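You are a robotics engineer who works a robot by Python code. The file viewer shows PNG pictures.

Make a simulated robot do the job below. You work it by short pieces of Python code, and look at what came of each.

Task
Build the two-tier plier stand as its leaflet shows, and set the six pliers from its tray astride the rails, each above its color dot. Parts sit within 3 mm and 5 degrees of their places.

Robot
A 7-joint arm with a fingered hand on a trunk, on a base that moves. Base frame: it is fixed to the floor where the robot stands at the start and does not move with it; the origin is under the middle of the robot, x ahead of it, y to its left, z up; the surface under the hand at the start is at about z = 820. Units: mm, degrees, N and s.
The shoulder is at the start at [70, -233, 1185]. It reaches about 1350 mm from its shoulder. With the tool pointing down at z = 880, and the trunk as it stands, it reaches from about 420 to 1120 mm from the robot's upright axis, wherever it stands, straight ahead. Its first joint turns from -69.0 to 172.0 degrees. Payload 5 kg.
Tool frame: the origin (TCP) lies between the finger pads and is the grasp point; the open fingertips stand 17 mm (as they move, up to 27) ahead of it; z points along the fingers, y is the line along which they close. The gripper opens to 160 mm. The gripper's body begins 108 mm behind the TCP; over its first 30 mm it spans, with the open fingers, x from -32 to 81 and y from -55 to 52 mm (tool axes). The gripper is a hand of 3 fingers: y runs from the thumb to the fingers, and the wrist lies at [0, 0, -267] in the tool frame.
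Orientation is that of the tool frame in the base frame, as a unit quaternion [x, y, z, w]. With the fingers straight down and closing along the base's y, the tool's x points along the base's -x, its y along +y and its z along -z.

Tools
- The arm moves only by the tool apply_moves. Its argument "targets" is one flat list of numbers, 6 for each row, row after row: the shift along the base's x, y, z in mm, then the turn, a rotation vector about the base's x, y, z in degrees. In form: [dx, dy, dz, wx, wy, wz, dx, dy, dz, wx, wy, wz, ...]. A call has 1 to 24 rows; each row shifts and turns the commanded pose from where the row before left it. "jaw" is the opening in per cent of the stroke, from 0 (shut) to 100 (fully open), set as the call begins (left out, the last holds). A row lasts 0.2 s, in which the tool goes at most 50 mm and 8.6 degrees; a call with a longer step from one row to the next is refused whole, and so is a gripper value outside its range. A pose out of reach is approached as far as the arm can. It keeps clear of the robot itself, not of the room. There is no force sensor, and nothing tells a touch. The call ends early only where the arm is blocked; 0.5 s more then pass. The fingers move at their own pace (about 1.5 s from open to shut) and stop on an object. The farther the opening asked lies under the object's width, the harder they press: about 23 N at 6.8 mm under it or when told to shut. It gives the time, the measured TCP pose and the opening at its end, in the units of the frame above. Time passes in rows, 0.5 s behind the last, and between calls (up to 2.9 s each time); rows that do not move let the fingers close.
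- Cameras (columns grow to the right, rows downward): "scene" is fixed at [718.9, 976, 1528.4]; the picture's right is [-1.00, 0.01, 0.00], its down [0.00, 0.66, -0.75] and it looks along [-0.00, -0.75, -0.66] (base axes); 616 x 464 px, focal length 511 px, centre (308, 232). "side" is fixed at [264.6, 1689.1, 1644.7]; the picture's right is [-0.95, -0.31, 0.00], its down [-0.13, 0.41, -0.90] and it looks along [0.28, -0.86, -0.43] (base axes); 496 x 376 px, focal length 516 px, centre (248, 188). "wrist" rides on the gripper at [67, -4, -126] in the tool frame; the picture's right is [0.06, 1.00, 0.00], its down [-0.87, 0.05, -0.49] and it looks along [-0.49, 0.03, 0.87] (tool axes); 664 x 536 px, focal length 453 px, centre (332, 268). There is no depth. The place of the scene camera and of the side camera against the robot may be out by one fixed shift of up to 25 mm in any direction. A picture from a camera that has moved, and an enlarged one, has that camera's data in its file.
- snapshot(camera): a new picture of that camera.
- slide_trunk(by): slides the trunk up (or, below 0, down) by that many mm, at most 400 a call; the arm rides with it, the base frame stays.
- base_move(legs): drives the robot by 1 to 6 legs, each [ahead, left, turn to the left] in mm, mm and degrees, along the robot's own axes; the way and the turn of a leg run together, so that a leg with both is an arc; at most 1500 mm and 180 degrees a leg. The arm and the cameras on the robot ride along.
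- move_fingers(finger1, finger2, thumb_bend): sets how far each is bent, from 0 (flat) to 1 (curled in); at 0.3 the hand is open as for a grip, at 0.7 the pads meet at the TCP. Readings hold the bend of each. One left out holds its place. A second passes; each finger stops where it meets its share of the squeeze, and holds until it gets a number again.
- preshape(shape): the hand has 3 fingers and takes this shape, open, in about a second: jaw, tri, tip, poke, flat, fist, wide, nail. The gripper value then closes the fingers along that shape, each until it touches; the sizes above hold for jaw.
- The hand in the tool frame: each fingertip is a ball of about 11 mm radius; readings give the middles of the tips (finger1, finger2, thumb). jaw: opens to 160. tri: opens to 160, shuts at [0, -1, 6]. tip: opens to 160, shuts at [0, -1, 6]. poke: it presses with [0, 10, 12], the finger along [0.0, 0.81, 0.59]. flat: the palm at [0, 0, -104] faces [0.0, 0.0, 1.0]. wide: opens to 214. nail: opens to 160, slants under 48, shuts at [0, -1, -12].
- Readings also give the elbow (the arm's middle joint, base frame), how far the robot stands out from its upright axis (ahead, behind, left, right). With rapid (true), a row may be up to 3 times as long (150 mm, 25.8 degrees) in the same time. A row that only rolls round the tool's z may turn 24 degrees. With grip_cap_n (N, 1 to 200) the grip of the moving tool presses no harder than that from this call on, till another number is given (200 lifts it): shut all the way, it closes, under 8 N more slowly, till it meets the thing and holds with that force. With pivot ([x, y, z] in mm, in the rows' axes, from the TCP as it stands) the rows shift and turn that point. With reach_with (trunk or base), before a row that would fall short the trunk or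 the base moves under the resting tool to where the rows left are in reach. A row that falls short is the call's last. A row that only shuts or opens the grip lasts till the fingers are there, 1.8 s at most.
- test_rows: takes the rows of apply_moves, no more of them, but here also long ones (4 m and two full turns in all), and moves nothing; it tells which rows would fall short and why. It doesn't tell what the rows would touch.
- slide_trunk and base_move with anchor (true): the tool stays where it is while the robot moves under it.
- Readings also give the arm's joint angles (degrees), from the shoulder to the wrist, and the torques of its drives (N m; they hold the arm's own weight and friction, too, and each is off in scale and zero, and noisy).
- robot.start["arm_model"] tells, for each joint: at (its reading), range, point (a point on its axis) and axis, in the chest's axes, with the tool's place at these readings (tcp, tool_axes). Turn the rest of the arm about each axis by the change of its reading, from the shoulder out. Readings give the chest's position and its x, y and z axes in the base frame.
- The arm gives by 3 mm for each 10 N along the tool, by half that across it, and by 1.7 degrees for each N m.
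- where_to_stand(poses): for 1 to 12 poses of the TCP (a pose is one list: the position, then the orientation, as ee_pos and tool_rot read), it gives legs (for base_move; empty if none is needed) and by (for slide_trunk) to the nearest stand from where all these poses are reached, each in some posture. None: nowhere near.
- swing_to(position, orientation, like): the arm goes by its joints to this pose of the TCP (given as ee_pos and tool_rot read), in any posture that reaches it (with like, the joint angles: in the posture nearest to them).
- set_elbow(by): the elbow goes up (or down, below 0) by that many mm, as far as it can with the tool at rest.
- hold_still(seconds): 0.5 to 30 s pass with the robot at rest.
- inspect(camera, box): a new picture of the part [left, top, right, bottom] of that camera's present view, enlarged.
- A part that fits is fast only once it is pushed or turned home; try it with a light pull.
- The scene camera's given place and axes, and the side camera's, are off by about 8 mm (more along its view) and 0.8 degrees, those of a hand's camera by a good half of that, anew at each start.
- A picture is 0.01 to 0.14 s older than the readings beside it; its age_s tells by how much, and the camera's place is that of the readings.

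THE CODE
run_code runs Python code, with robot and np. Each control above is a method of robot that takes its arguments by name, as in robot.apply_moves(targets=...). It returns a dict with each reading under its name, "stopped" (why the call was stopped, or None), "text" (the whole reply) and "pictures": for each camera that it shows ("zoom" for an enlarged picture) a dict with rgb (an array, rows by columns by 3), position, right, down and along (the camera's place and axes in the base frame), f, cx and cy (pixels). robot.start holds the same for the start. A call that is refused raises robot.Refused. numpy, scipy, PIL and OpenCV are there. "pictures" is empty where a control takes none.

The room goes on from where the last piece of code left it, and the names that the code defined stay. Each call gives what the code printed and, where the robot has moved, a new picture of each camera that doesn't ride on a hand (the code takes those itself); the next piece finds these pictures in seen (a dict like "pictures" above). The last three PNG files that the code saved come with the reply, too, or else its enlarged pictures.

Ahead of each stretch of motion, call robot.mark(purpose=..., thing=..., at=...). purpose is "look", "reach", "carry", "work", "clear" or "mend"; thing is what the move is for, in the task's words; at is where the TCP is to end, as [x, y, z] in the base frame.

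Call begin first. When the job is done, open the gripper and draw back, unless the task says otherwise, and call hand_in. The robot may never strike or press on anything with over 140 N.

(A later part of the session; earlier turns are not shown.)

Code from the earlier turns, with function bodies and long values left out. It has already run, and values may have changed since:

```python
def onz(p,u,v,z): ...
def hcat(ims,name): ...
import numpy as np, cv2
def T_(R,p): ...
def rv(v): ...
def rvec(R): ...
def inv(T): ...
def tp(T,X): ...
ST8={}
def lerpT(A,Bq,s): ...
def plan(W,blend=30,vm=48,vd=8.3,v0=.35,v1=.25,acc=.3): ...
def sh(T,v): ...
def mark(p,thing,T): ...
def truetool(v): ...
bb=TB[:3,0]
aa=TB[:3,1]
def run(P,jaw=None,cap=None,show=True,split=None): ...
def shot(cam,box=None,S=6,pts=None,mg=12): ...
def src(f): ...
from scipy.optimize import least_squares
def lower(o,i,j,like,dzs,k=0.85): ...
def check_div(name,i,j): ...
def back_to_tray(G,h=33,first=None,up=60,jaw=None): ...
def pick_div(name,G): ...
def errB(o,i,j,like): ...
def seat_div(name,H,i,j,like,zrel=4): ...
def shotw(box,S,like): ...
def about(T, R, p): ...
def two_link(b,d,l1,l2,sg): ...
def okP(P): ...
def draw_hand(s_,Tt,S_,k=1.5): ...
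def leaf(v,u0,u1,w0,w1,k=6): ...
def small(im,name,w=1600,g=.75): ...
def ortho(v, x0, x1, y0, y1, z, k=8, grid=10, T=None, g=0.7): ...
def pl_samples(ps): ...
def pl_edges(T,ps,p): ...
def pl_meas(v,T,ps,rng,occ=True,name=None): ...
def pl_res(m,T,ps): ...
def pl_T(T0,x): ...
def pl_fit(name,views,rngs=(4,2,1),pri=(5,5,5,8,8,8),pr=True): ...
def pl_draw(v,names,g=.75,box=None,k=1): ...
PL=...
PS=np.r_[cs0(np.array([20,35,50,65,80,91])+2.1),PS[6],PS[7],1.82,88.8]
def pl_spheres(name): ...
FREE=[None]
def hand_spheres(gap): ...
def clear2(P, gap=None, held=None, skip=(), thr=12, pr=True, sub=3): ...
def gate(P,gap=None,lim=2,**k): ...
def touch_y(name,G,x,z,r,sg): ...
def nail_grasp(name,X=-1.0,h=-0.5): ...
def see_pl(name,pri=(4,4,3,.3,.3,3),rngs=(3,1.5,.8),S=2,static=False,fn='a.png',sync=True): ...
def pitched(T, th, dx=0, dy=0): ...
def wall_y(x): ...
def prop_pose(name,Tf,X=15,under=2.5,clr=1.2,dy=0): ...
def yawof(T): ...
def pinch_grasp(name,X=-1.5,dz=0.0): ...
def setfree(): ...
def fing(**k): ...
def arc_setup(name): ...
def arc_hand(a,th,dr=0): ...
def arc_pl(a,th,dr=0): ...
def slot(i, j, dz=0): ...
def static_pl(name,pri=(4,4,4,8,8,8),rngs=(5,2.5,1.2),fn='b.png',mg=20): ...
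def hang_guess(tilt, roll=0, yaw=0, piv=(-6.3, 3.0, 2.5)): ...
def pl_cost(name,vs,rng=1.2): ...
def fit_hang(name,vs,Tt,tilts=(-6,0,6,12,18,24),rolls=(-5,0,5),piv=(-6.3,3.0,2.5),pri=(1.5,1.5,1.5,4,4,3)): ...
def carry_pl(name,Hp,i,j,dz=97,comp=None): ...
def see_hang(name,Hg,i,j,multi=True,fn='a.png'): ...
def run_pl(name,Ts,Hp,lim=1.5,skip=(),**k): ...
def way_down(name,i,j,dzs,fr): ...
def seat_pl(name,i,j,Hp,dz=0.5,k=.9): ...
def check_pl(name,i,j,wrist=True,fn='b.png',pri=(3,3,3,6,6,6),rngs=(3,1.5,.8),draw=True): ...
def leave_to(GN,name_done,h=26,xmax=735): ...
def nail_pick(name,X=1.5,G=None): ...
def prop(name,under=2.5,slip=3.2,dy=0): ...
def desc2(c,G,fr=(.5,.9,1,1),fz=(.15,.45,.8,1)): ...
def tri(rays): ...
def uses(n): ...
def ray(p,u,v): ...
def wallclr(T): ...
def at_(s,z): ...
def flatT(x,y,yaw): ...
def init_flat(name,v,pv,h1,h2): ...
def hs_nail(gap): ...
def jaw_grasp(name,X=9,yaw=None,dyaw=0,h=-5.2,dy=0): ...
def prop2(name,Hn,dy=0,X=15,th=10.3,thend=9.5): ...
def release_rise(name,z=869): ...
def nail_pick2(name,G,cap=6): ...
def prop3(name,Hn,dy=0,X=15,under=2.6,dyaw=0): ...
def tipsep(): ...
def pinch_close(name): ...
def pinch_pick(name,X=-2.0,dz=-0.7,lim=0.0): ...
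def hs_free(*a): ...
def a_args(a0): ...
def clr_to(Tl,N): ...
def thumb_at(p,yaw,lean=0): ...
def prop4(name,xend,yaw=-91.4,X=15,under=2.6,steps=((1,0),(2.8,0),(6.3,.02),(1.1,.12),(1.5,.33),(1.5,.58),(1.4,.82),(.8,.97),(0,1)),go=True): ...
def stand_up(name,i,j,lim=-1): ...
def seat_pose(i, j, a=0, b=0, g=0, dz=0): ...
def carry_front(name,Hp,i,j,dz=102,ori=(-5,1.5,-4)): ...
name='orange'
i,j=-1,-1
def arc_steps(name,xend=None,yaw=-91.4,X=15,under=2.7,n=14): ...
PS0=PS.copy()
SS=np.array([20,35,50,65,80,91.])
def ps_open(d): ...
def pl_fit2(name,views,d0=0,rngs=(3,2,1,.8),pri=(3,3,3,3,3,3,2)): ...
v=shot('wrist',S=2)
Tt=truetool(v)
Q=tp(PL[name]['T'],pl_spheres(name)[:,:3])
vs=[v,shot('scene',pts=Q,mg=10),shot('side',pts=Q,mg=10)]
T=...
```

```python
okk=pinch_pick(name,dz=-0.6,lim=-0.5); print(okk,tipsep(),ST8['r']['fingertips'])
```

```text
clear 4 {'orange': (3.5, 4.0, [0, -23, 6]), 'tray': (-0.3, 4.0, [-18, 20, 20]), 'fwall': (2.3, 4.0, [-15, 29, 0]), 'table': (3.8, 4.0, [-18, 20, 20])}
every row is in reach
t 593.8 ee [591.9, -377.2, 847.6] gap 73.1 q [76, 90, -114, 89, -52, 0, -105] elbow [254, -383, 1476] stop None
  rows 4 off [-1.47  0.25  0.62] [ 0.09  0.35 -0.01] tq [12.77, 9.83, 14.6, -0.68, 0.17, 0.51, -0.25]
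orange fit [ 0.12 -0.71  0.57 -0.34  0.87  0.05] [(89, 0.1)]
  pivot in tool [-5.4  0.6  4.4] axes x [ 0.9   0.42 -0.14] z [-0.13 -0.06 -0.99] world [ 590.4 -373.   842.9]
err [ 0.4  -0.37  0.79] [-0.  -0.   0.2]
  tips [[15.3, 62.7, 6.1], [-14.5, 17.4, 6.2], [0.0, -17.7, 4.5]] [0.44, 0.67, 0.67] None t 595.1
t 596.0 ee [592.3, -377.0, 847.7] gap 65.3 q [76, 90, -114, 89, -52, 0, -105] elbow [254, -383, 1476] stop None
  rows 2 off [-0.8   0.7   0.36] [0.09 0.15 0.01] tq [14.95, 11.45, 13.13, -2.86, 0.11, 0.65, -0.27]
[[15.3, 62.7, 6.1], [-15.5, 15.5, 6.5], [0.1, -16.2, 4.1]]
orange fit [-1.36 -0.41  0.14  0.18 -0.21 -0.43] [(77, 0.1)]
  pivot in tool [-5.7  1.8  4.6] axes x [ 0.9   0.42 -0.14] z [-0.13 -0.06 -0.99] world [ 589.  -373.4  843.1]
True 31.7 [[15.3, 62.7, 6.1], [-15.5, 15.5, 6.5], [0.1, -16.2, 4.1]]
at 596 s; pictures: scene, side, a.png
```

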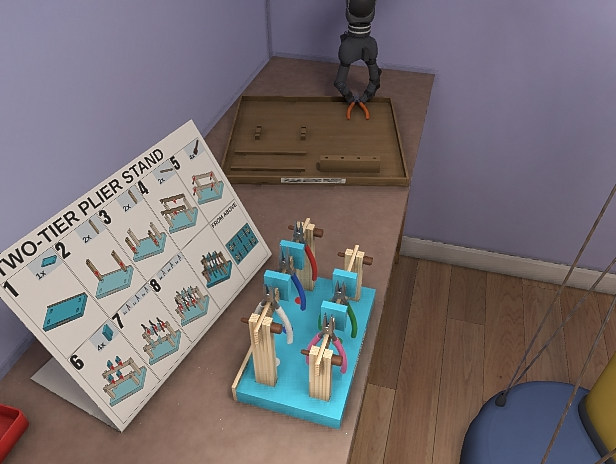

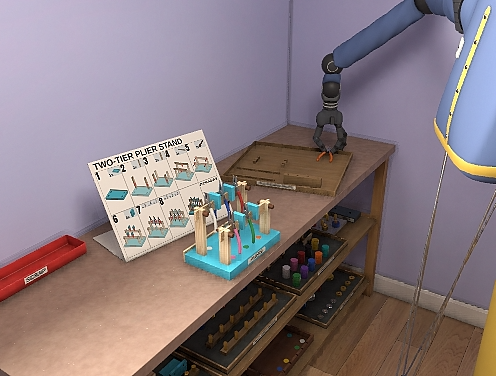

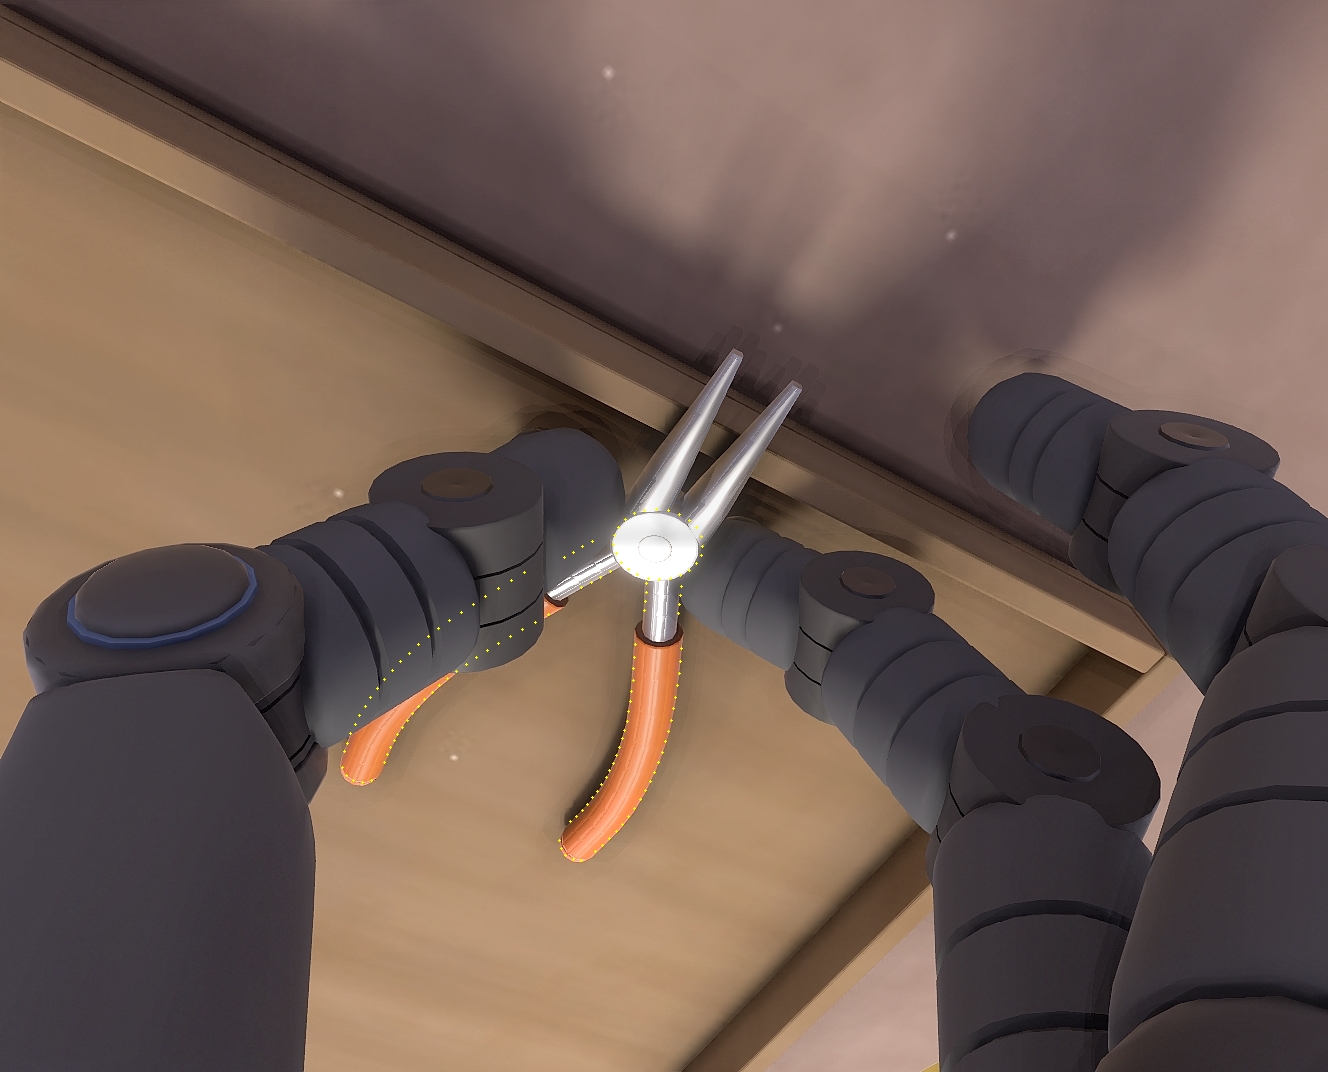

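```python
setfree(); Hw,vs,Tt=stand_up(name,i,j); print(tipsep())
```

```text
clear 12 {'table': (4.3, 0.0, [18, 65, 20]), 'tray': (0.2, 0.0, [-12, 13, 20]), 'fwall': (4.5, 0.0, [-15, 23, 0])}
every row is in reach
t 599.0 ee [592.4, -292.3, 933.9] gap 64.2 q [78, 94, -105, 103, -64, -5, -96] elbow [222, -391, 1491] stop None
  rows 12 off [-1.25  0.39 -1.09] [0.09 0.15 0.01] tq [15.09, 9.73, 16.06, 0.48, 0.09, 0.55, -0.27]
[[15.3, 62.7, 6.1], [-14.5, 16.8, 8.3], [-0.1, -14.3, 5.9]]
true-cmd [-0.7 -1.1 -0.7]
orange fit [-0.1   0.35 -0.16 -0.33 -0.15 -0.02] [(81, 0.08), (108, 0.12), (109, 0.1)]
  inliers 275 (12, 0) pivot in tool [-7.3  1.9  5.1] turn from ideal hang (own axes: about length, width, face) [-4.6 10.3 -1.5]
from its place (back,left,up): [ 133.94 -698.01  -36.29] turn [10.45  0.04 11.16]
31.1
at 599 s; pictures: scene, side, b.png, a.png
```

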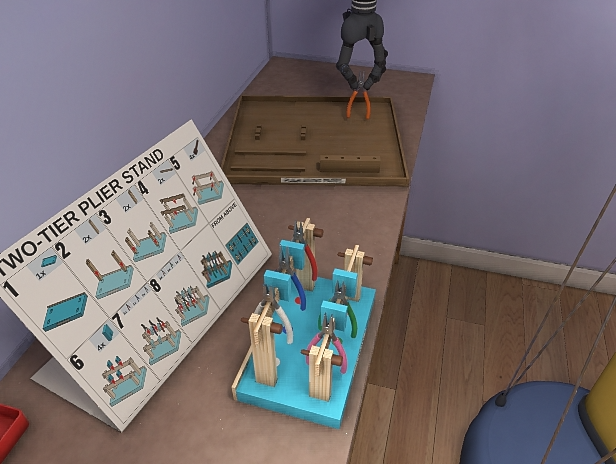

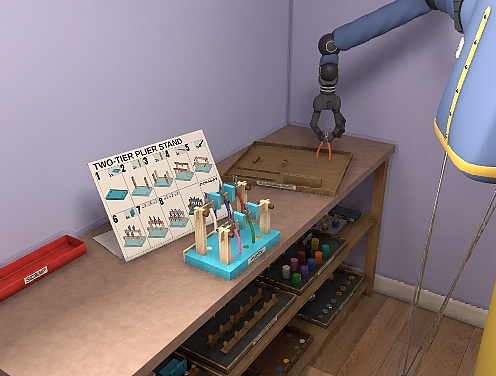

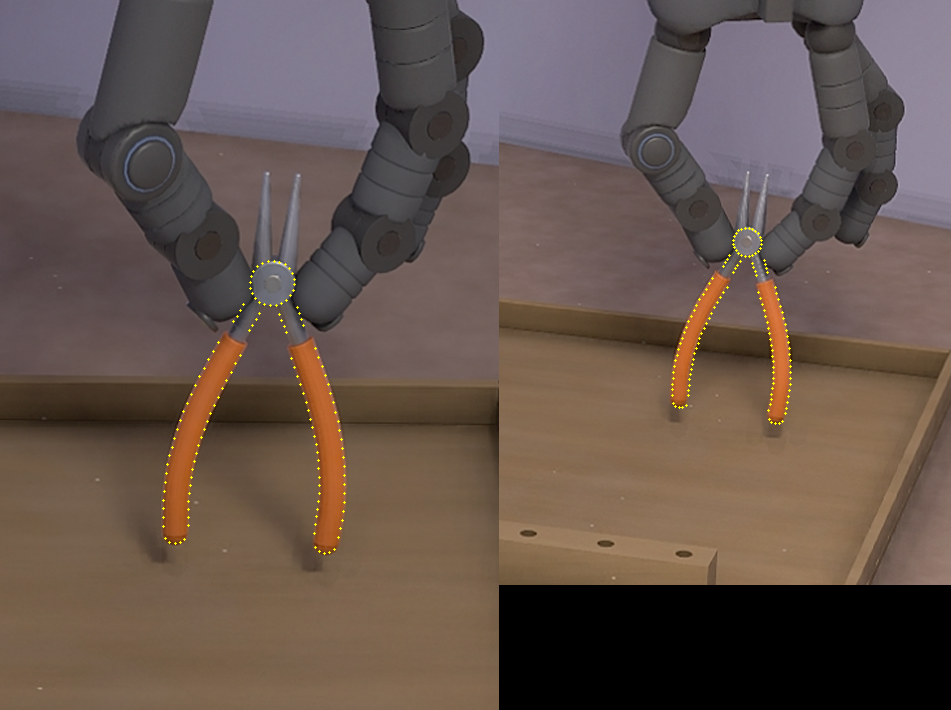

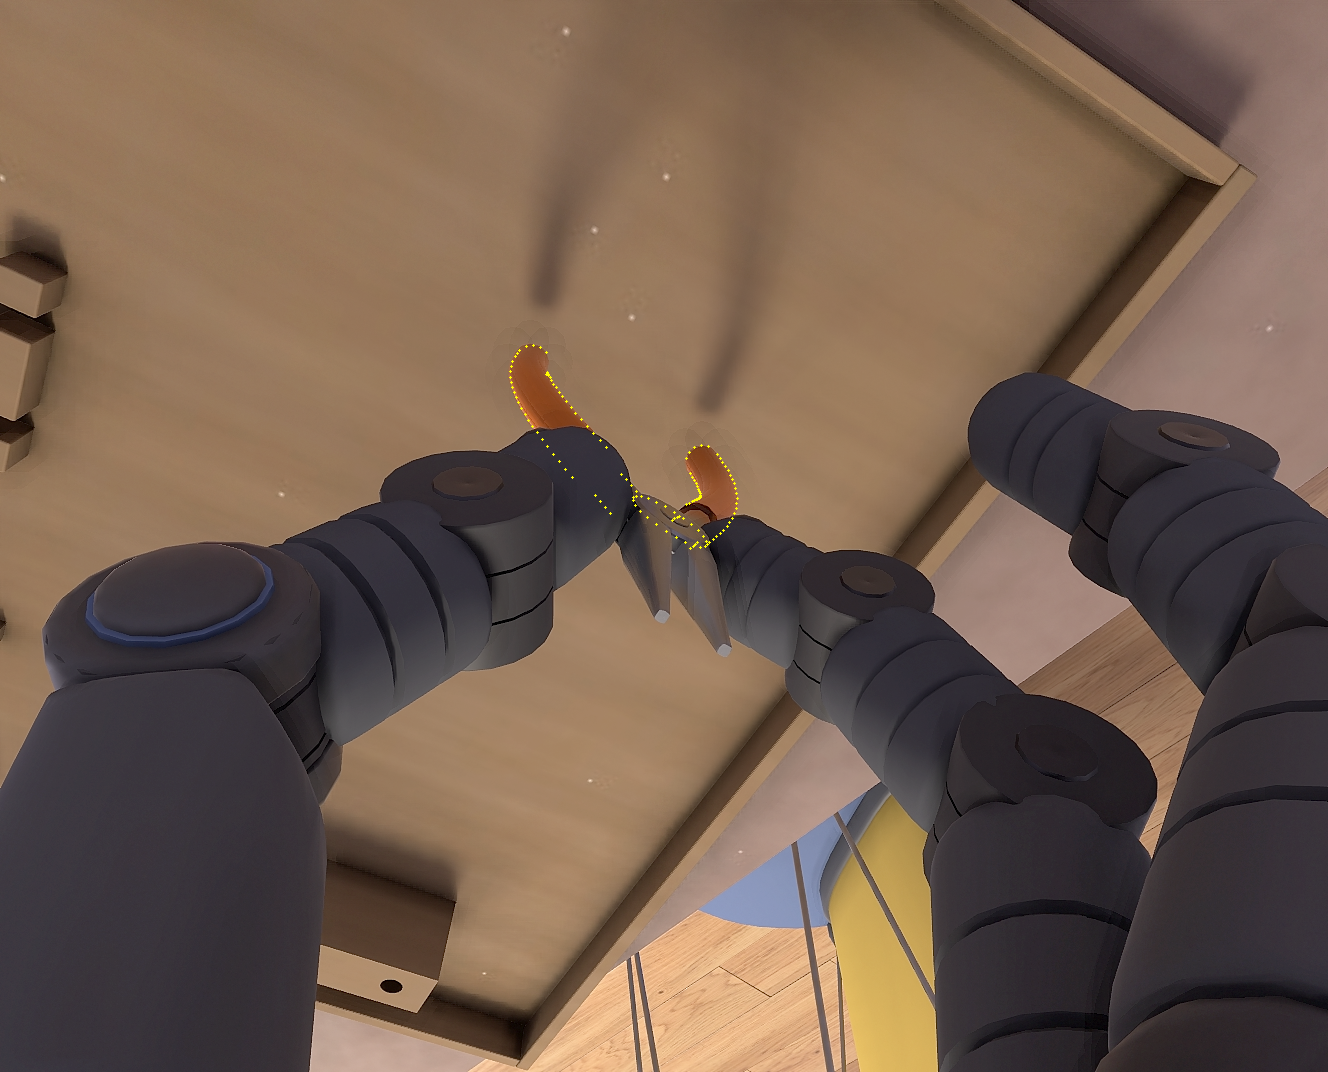

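```python
Hexp=T_(hang_guess(0)[:3,:3]@rv([-5,1,-2.3]),[-7.8,3,5])
print(rvec(hang_guess(0)[:3,:3].T@Hexp[:3,:3]))
F0=(63.2,17.7,13.9); 
for a,b,g in [(0,0,0),(2.5,2.5,0),(0,2.5,0),(-2,2.5,0),(4,2.5,0),(2.5,4,0),(2.5,2.5,-3)]:
    Ts=[seat_pose(i,j,a,b,g,dz) for dz in (104,90,70,48,28,13,6,0)]
    P=[T@inv(Hexp) for T in Ts]
    print(a,b,g,'hand z',P[-1][:3,2].round(3))
    FREE[0]=F0; clear2(P,held=(name,Hexp),thr=12)
    FREE[0]=(63,23.6,19.2); clear2([P[-1]]+[sh(P[-1],[0,0,z]) for z in (4,13,28,48,68)],thr=12,skip=('orange',))
setfree()
```

```text
[-5.   1.  -2.3]
0 0 0 hand z [-0.04 -0.01 -1.  ]
clear 7 {'held-R2': (0.1, 7.0, [-5, -2, 13]), 'd1': (3.2, 7.0, [0, -50, -50]), 'R2': (5.1, 7.0, [-15, 18, 7]), 'd2': (9.9, 7.0, [-10, -26, -6])}
clear 5 {'d1': (0.8, 0.0, [0, -53, -51]), 'd2': (9.8, 0.0, [0, -24, -3]), 'R2': (9.6, 0.0, [-15, 24, 7])}
2.5 2.5 0 hand z [ 0.01  0.02 -1.  ]
clear 7 {'held-R2': (0.1, 7.0, [-10, 7, 13]), 'R2': (5.0, 7.0, [-15, 18, 7]), 'd1': (8.0, 7.0, [0, -50, -50]), 'd2': (10.7, 7.0, [-10, -26, -6]), 'pDp': (10.3, 7.0, [15, 63, 7])}
clear 5 {'d1': (5.8, 0.0, [0, -53, -51]), 'd2': (10.3, 0.0, [0, -24, -3]), 'R2': (9.6, 0.0, [-15, 24, 7]), 'pDp': (10.1, 0.0, [15, 63, 7])}
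0 2.5 0 hand z [-0.   -0.02 -1.  ]
clear 7 {'held-R2': (0.1, 7.0, [-10, 7, 13]), 'R2': (5.0, 7.0, [-15, 18, 7]), 'd1': (6.5, 7.0, [0, -50, -50]), 'd2': (9.6, 7.0, [-10, -26, -6]), 'pDp': (11.4, 7.0, [15, 63, 7])}
clear 5 {'d1': (4.3, 0.0, [0, -53, -51]), 'd2': (9.5, 0.0, [0, -24, -3]), 'R2': (9.6, 0.0, [-15, 24, 7]), 'pDp': (11.3, 0.0, [15, 63, 7])}
-2 2.5 0 hand z [-0.01 -0.05 -1.  ]
clear 7 {'held-R2': (0.1, 7.0, [-10, 7, 13]), 'R2': (5.0, 7.0, [-15, 18, 7]), 'd1': (5.6, 7.0, [0, -50, -50]), 'd2': (8.8, 7.0, [-10, -26, -6])}
clear 5 {'d1': (3.5, 0.0, [0, -53, -51]), 'd2': (8.9, 0.0, [0, -24, -3]), 'R2': (9.7, 0.0, [-15, 24, 7])}
4 2.5 0 hand z [ 0.02  0.05 -1.  ]
clear 7 {'held-R2': (0.1, 7.0, [-10, 7, 13]), 'R2': (5.0, 7.0, [-15, 18, 7]), 'd1': (9.0, 7.0, [0, -50, -50]), 'pDp': (9.6, 7.0, [15, 63, 7]), 'd2': (11.3, 7.0, [-10, -26, -6])}
clear 5 {'d1': (6.8, 0.0, [0, -53, -51]), 'd2': (10.7, 0.0, [0, -24, -3]), 'R2': (9.5, 0.0, [-15, 24, 7]), 'pDp': (9.5, 0.0, [15, 63, 7])}
2.5 4 0 hand z [ 0.04  0.01 -1.  ]
clear 7 {'held-R2': (0.1, 7.0, [-10, 7, 13]), 'R2': (5.0, 7.0, [-15, 18, 7]), 'd2': (10.7, 7.0, [-10, -26, -6]), 'd1': (10.0, 7.0, [0, -50, -50]), 'pDp': (9.8, 7.0, [15, 63, 7])}
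clear 5 {'d1': (7.9, 0.0, [0, -53, -51]), 'd2': (10.1, 0.0, [0, -24, -3]), 'R2': (9.6, 0.0, [-15, 24, 7]), 'pDp': (9.6, 0.0, [15, 63, 7])}
2.5 2.5 -3 hand z [ 0.01  0.02 -1.  ]
clear 7 {'held-R2': (0.1, 7.0, [-10, 7, 13]), 'red': (11.5, 7.0, [12, -61, -50]), 'R2': (5.1, 7.0, [-15, 18, 7]), 'd1': (8.5, 7.0, [0, -50, -50]), 'pDp': (10.7, 7.0, [15, 63, 7])}
clear 5 {'red': (10.2, 0.0, [12, -64, -51]), 'd1': (6.3, 0.0, [0, -53, -51]), 'd2': (11.7, 0.0, [0, -24, -3]), 'R2': (9.7, 0.0, [-15, 24, 7]), 'pDp': (10.5, 0.0, [15, 63, 7])}
at 599 s; pictures: none, as the robot has not moved
```

```python
a_,b_=2.5,2.5
c=ST8['cmd'].copy(); G=seat_pose(i,j,a_,b_,0,110)@inv(Hexp)
top=G[2,3]+22
A1=sh(c,[10,25,50]); Bq=lerpT(c,G,.85); Bq[:3,3]=G[:3,3]-aa*150+bb*24; Bq[2,3]=top+4
Cq=G.copy(); Cq[:3,3]=G[:3,3]-aa*20; Cq[2,3]=top
P=plan([c,A1,Bq,Cq,G],blend=45,v0=.2,v1=.12,acc=.16,vm=46); print(len(P),[p[:3,3].round().tolist() for p in P])
clear2(P[1:],held=(name,Hexp),thr=25)
gate(P[1:],held=(name,Hw),lim=6,thr=25)
run(P); print(tipsep()); setfree()
Hw,vs,Tt=see_hang(name,Hw,i,j)
```

```text
23 [[594.0, -293.0, 935.0], [595.0, -289.0, 943.0], [598.0, -282.0, 957.0], [602.0, -268.0, 976.0], [606.0, -241.0, 990.0], [609.0, -204.0, 1000.0], [612.0, -160.0, 1010.0], [615.0, -116.0, 1020.0], [619.0, -72.0, 1030.0], [622.0, -28.0, 1040.0], [625.0, 16.0, 1050.0], [629.0, 60.0, 1060.0], [632.0, 104.0, 1070.0], [636.0, 148.0, 1080.0], [639.0, 192.0, 1090.0], [642.0, 236.0, 1100.0], [647.0, 281.0, 1105.0], [651.0, 323.0, 1105.0], [655.0, 357.0, 1103.0], [658.0, 383.0, 1100.0], [661.0, 402.0, 1094.0], [663.0, 410.0, 1084.0], [664.0, 414.0, 1080.0]]
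clear 21 {'held-table': (21.4, 0.0, [-21, 22, 95]), 'held-tray': (17.3, 0.0, [-21, 22, 95]), 'held-d2': (22.2, 21.0, [-21, 22, 95])}
clear 21 {'held-table': (23.3, 0.0, [-33, 15, 93]), 'held-tray': (19.2, 0.0, [-33, 15, 93]), 'held-d2': (13.6, 21.0, [-33, 15, 93])}
every row is in reach
t 603.9 ee [664.8, 415.0, 1081.6] gap 64.2 q [102, 30, -113, 118, -69, 0, -6] elbow [660, 8, 1587] stop None
  rows 22 off [0.39 1.3  1.19] [-0.09  0.29 -0.01] tq [48.54, -4.37, 16.88, -4.13, 0.19, 0.27, -0.23]
31.1
true-cmd [ 2.5 -1.2  0.4]
orange fit [ 0.01 -0.08 -0.13 -0.01 -0.04  0.12] [(90, 0.1), (105, 0.1), (106, 0.11)]
  inliers 285 (6, 0) pivot in tool [-6.9  2.3  4.7] turn from ideal hang (own axes: about length, width, face) [-3.7  4.  -2.1]
from its place (back,left,up): [  3.71  -0.5  110.71] turn [ 5.2  -2.    1.18]
at 604 s; pictures: scene, side, b.png, a.png
```

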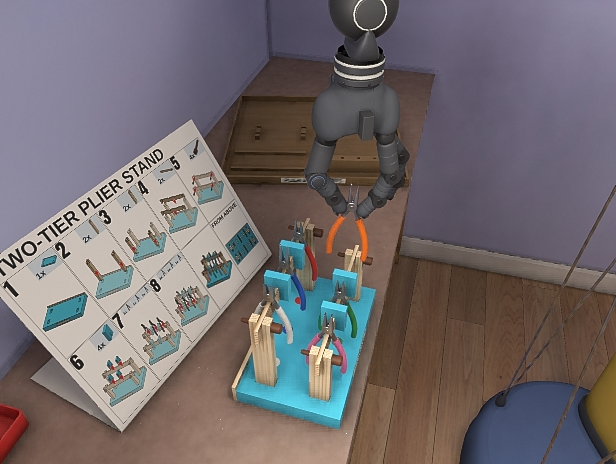

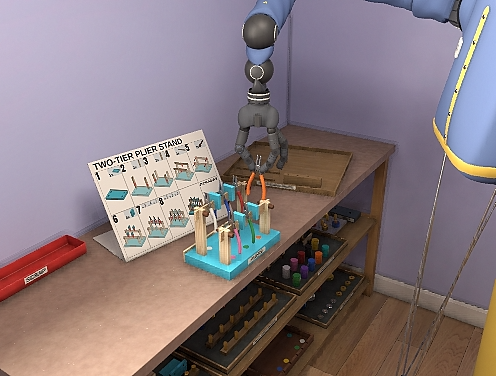

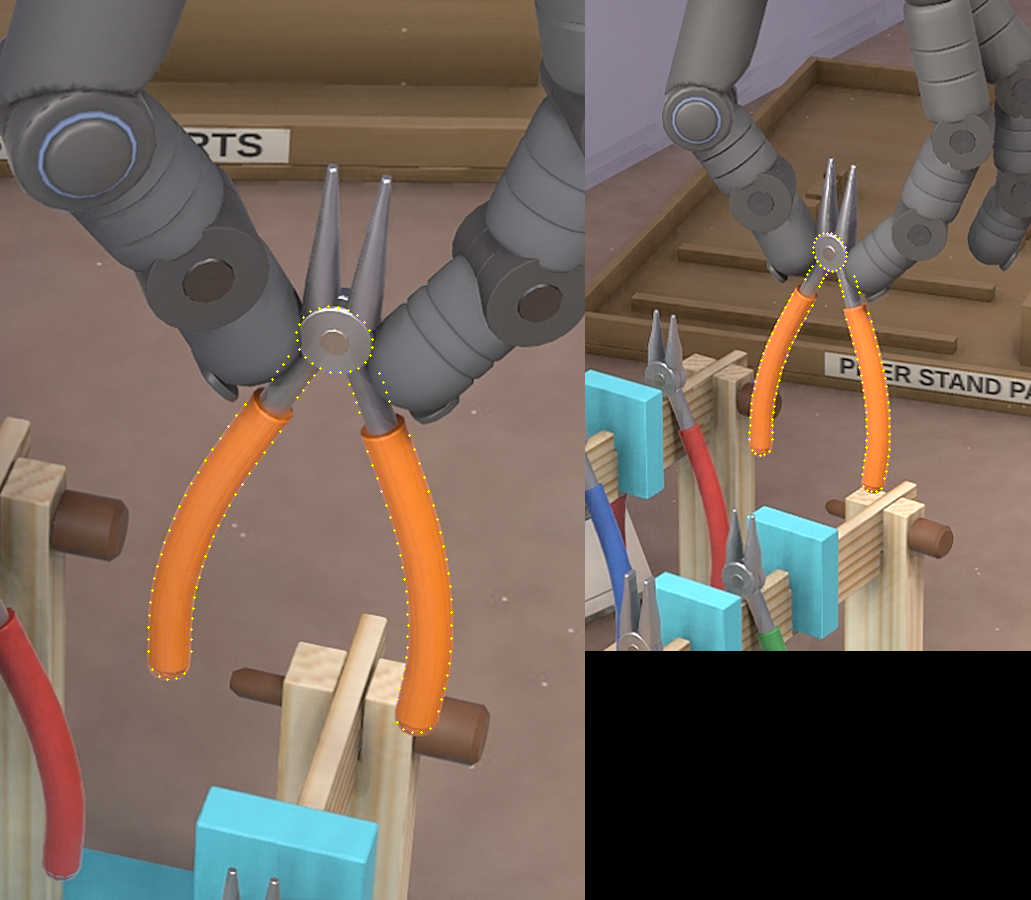

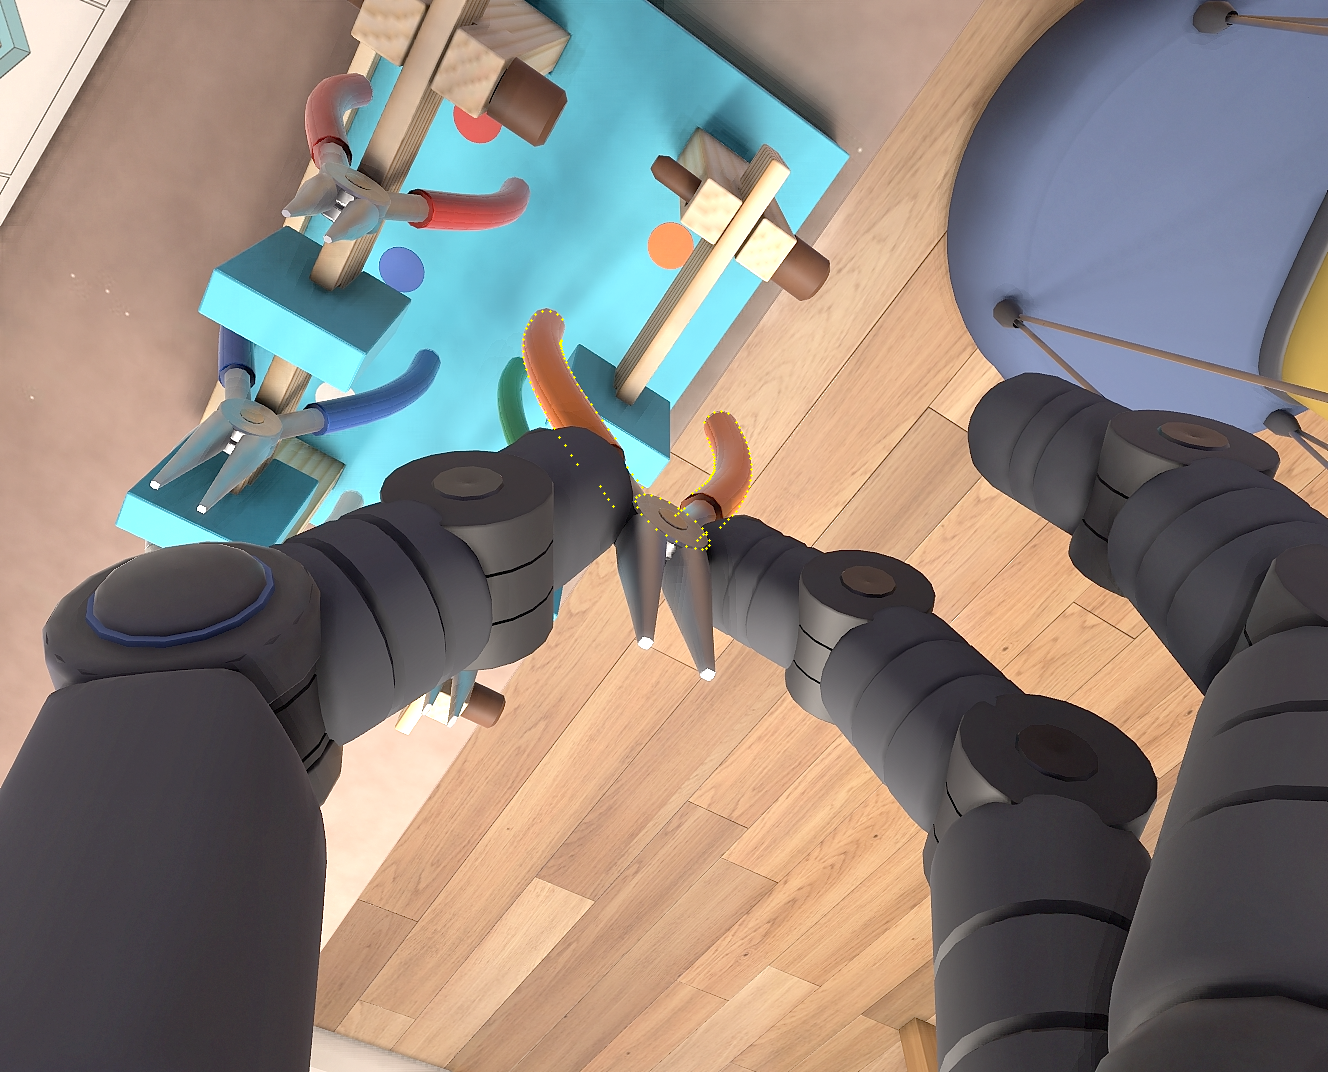

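```python
F0=FREE[0]
for a,b,g in [(2.5,2.5,0),(3.5,2.5,0),(3.5,3,0),(3,3,-1)]:
    Ts=[seat_pose(i,j,a,b,g,dz) for dz in (104,90,70,48,28,13,6,0)]
    P=[T@inv(Hw) for T in Ts]
    print(a,b,g,'hand z',P[-1][:3,2].round(3))
    FREE[0]=F0; clear2(P,held=(name,Hw),thr=12)
    FREE[0]=(63,23.6,19.2); clear2([P[-1]]+[sh(P[-1],[0,0,z]) for z in (4,13,28,48,68)],thr=12)
setfree()
```

```text
2.5 2.5 0 hand z [ 0.   -0.03 -1.  ]
clear 7 {'held-R2': (0.1, 7.0, [-10, 6, 13]), 'R2': (5.1, 7.0, [-15, 17, 7]), 'd1': (7.2, 7.0, [0, -50, -50]), 'd2': (9.7, 7.0, [-10, -26, -6]), 'pDp': (11.8, 7.0, [15, 63, 7])}
clear 5 {'orange': (-14.0, 5.0, [0, -21, 1]), 'd1': (5.1, 0.0, [0, -53, -51]), 'd2': (9.7, 0.0, [0, -24, -3]), 'R2': (8.9, 0.0, [0, -19, 6])}
3.5 2.5 0 hand z [ 0.01 -0.01 -1.  ]
clear 7 {'held-R2': (0.1, 7.0, [-10, 6, 13]), 'R2': (5.1, 7.0, [-15, 17, 7]), 'd1': (7.8, 7.0, [0, -50, -50]), 'd2': (10.1, 7.0, [-10, -26, -6]), 'pDp': (11.3, 7.0, [15, 63, 7])}
clear 5 {'orange': (-14.2, 5.0, [0, -21, 1]), 'd1': (5.7, 0.0, [0, -53, -51]), 'd2': (10.0, 0.0, [0, -24, -3]), 'R2': (9.0, 0.0, [0, -19, 6]), 'pDp': (11.6, 0.0, [15, 63, 7])}
3.5 3 0 hand z [ 0.01 -0.01 -1.  ]
clear 7 {'held-R2': (0.1, 7.0, [-10, 6, 13]), 'R2': (5.1, 7.0, [-15, 17, 7]), 'd1': (8.5, 7.0, [0, -50, -50]), 'd2': (10.1, 7.0, [-10, -26, -6]), 'pDp': (11.1, 7.0, [15, 63, 7])}
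clear 5 {'orange': (-14.2, 5.0, [0, -21, 1]), 'd1': (6.4, 0.0, [0, -53, -51]), 'd2': (10.0, 0.0, [0, -24, -3]), 'R2': (9.0, 0.0, [0, -19, 6]), 'pDp': (11.4, 0.0, [15, 63, 7])}
3 3 -1 hand z [ 0.01 -0.02 -1.  ]
clear 7 {'held-R2': (0.1, 7.0, [-10, 6, 13]), 'R2': (5.1, 7.0, [-15, 17, 7]), 'd1': (8.2, 7.0, [0, -50, -50]), 'd2': (10.3, 7.0, [-10, -26, -6]), 'pDp': (11.6, 7.0, [15, 63, 7])}
clear 5 {'orange': (-14.5, 5.0, [0, -21, 1]), 'd1': (6.0, 0.0, [0, -53, -51]), 'd2': (10.3, 0.0, [0, -24, -3]), 'R2': (9.0, 0.0, [0, -19, 6]), 'pDp': (11.8, 0.0, [15, 63, 7])}
at 604 s; pictures: none, as the robot has not moved
```

```python
a_,b_=3.0,2.7
T0=PL[name]['T']; h0=T0[2,3]-slot(i,j)[2,3]
Ts=[sh(lerpT(T0,seat_pose(i,j,a_,b_,0,h0),f),[0,0,z-h0]) for z,f in zip((104,90,70,48,28,13,6),(.45,.9,1,1,1,1,1))]
run_pl(name,Ts,Hw)
Hw2,vs,Tt=see_hang(name,Hw,i,j,multi=False)
```

```text
clear 7 {'held-R2': (2.2, 7.0, [-11, 8, 19]), 'R2': (8.6, 7.0, [-15, 17, 7]), 'd1': (11.1, 7.0, [0, -50, -50]), 'd2': (11.8, 7.0, [0, -19, -3])}
every row is in reach
every row is in reach
t 605.7 ee [660.3, 415.6, 977.5] gap 64.2 q [95, 26, -118, 114, -66, -6, -6] elbow [676, 43, 1525] stop None
  rows 7 off [-0.49 -0.16  1.58] [-0.24  0.2  -0.02] tq [48.42, -3.38, 15.27, -0.54, 0.08, 0.47, -0.18]
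true-cmd [ 1.5 -1.7  1.6]
orange fit [ 0.2   0.21 -0.27  0.78 -0.03  0.29] [(85, 0.09), (72, 0.12), (67, 0.1)]
  pivot in tool [-7.1  2.   5. ] [-3.4  4.8 -1.9]
from its place (back,left,up): [-0.71 -0.34  6.82] turn [ 3.7  -2.84  0.19]
at 606 s; pictures: scene, side, b.png, a.png
```

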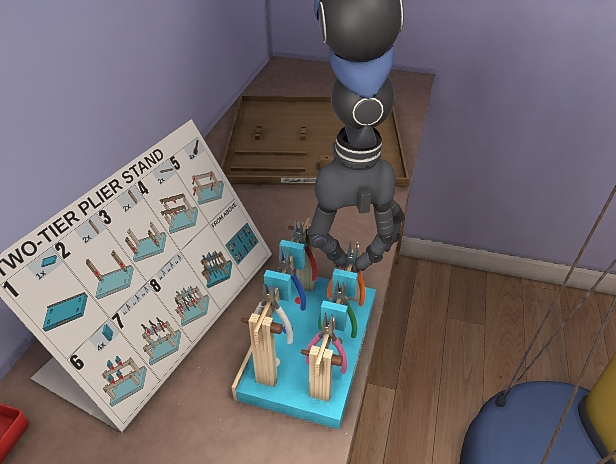

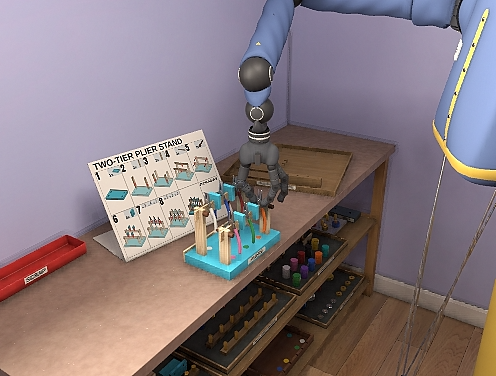

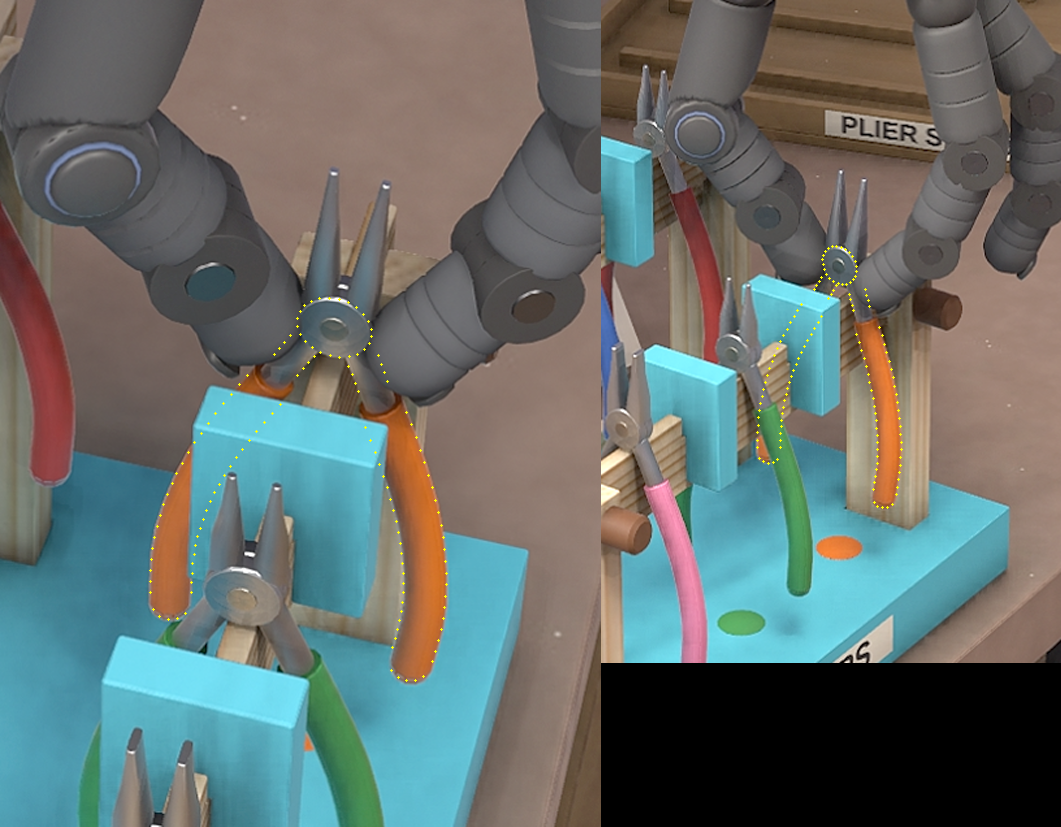

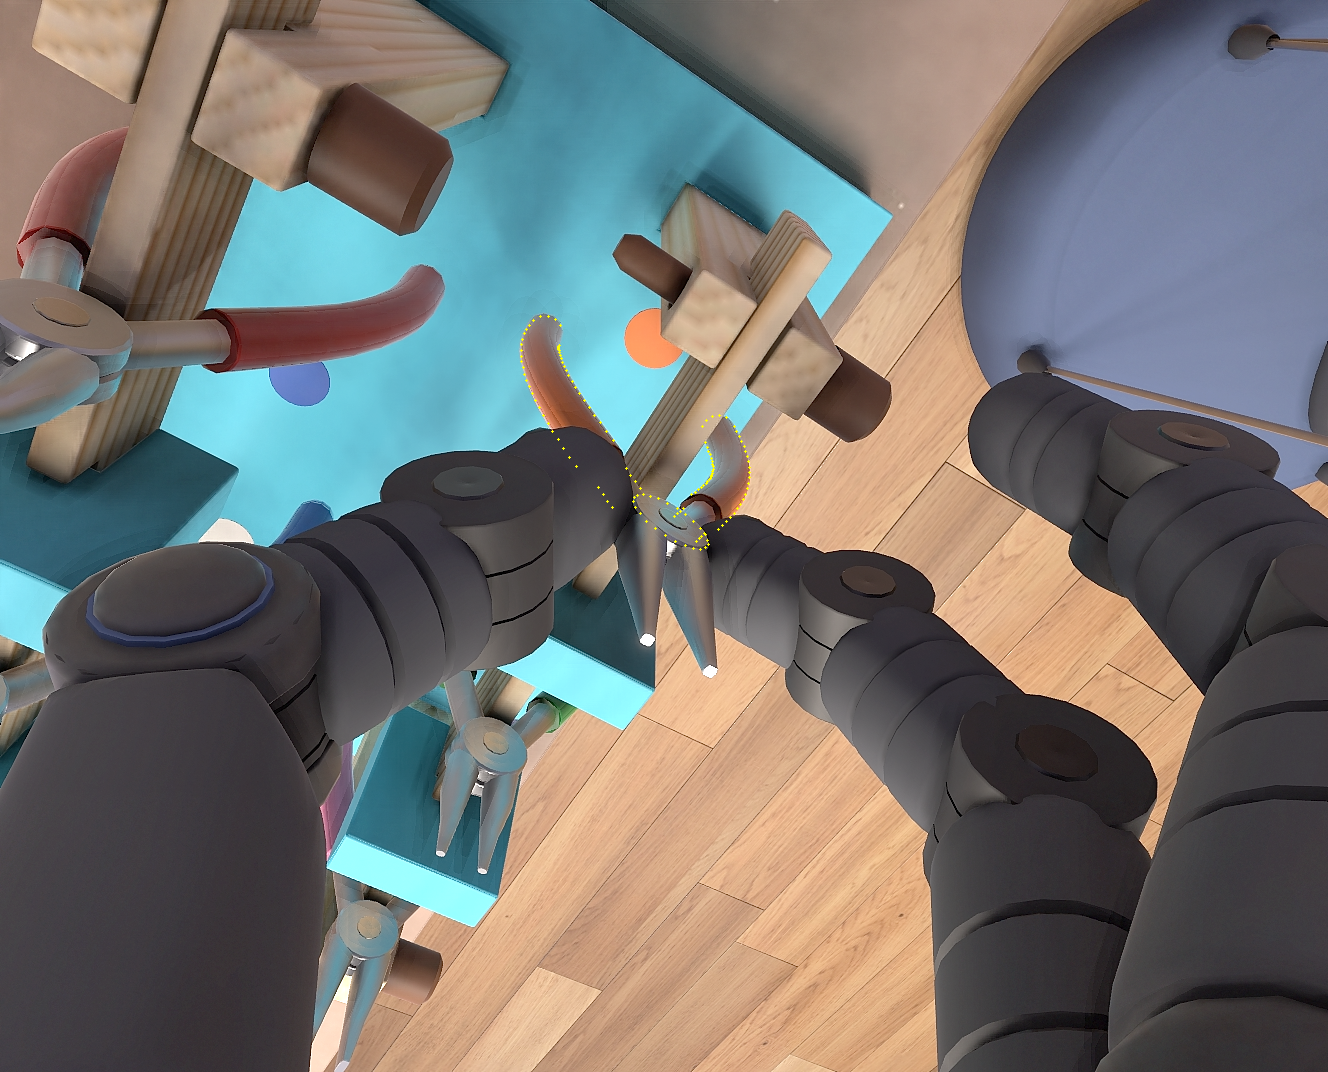

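```python
Hw=Hw2
seat_pl(name,i,j,Hw,dz=-0.1)
Hw2,vs,Tt=see_hang(name,Hw,i,j,multi=False)
```

```text
clear 3 {'R2': (5.2, 3.0, [0, -14, 6]), 'held-R2': (0.1, 3.0, [-10, 6, 13]), 'd1': (8.5, 3.0, [0, -50, -50]), 'd2': (10.2, 3.0, [-10, -26, -6]), 'pDp': (11.7, 3.0, [15, 63, 7])}
every row is in reach
every row is in reach
t 606.6 ee [661.9, 416.8, 969.5] gap 64.2 q [95, 26, -118, 113, -66, -7, -7] elbow [672, 44, 1518] stop None
  rows 3 off [0.41 0.94 0.5 ] [-0.24  0.2  -0.02] tq [49.86, -2.11, 16.42, -1.27, 0.1, 0.33, -0.4]
true-cmd [ 1.8 -1.3  0.9]
orange fit [-0.35  0.33  0.05 -1.96 -0.07  0.36] [(75, 0.05), (72, 0.2), (67, 0.13)]
  pivot in tool [-7.5  2.3  4.9] [-3.   2.9 -2.5]
from its place (back,left,up): [-0.2   0.31 -0.69] turn [ 1.87 -3.4   0.59]
at 608 s; pictures: scene, side, b.png, a.png
```

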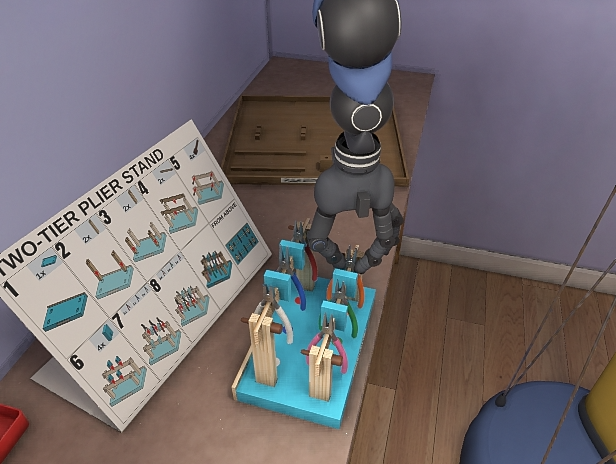

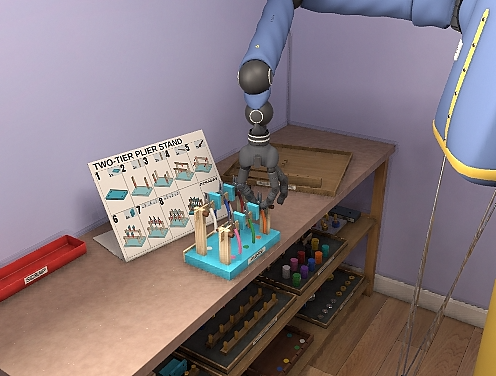

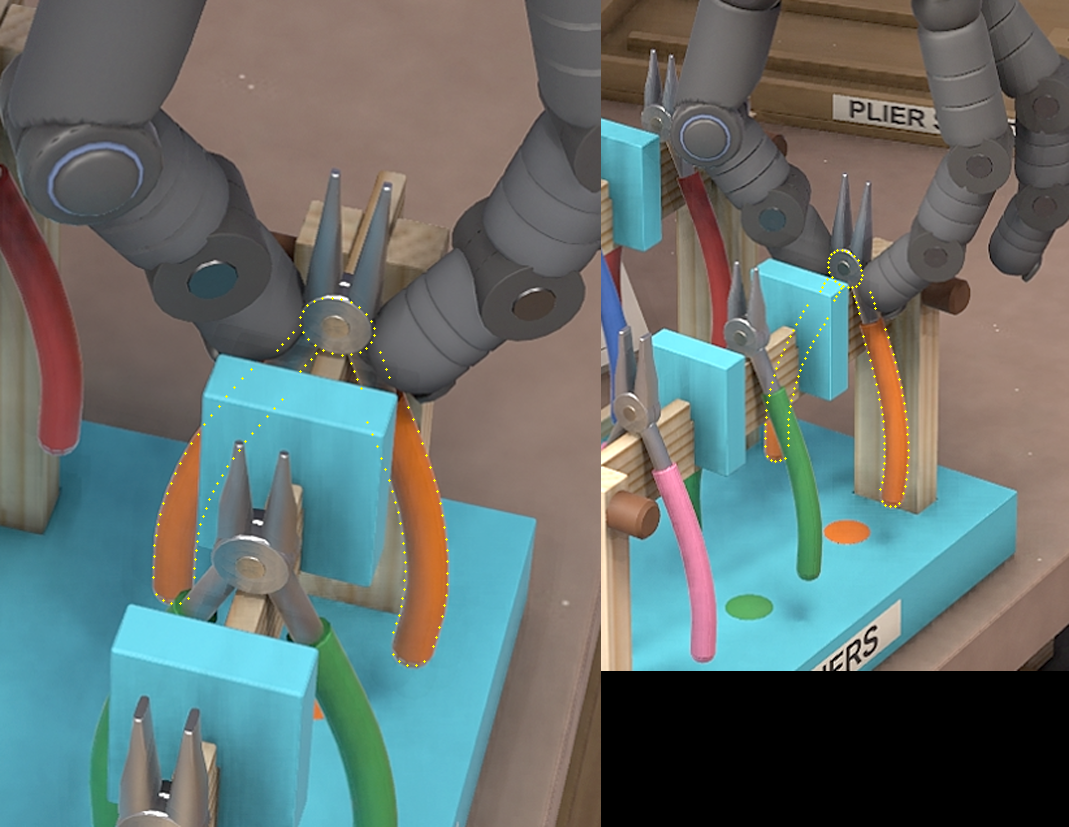

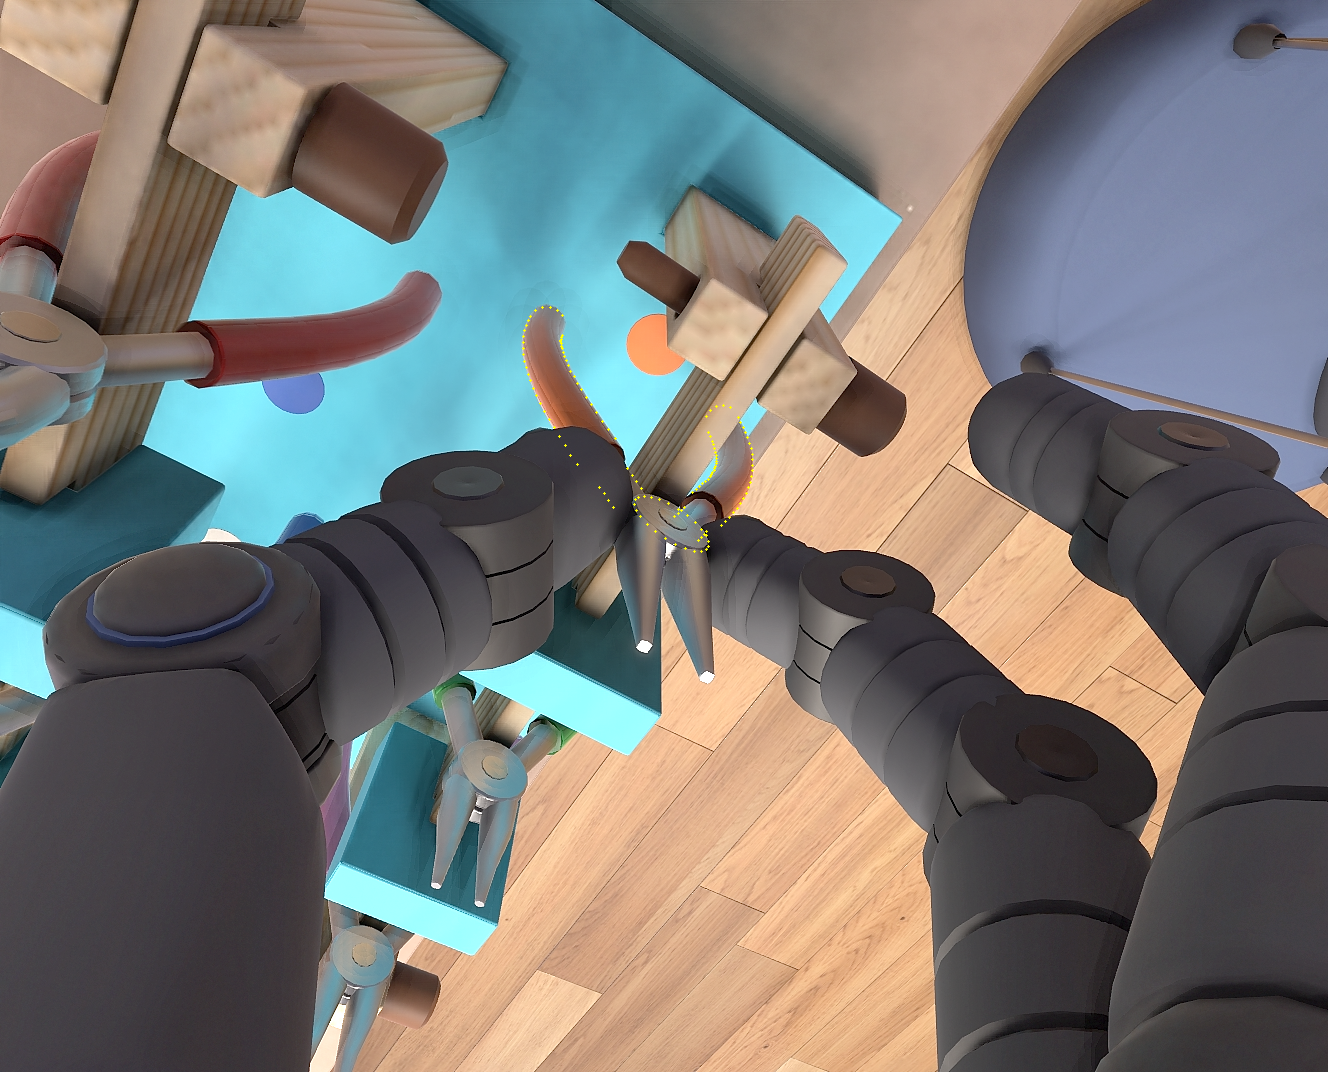

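```python
TRUEOFF=Tt[:3,3]-ST8['cmd'][:3,3]
mark('clear','orange pliers',sh(ST8['cmd'],[0,0,68]))
fing(finger2=0.635,thumb_bend=0.665); setfree()
vs=check_pl(name,i,j)
```

```text
tips [[15.3, 62.7, 6.1], [-15.2, 21.1, 6.5], [0.6, -19.9, 5.2]] [0.44, 0.64, 0.66] None t 608.9
orange fit [ 0.75  0.17 -0.24 -1.26  3.    0.23] [(77, 0.14), (70, 0.13), (96, 0.07)]
from its place (back,left,up): [ 0.02  0.32 -0.95] turn [-0.17 -0.87  0.84]
at 609 s; pictures: scene, side, b.png, a.png
```

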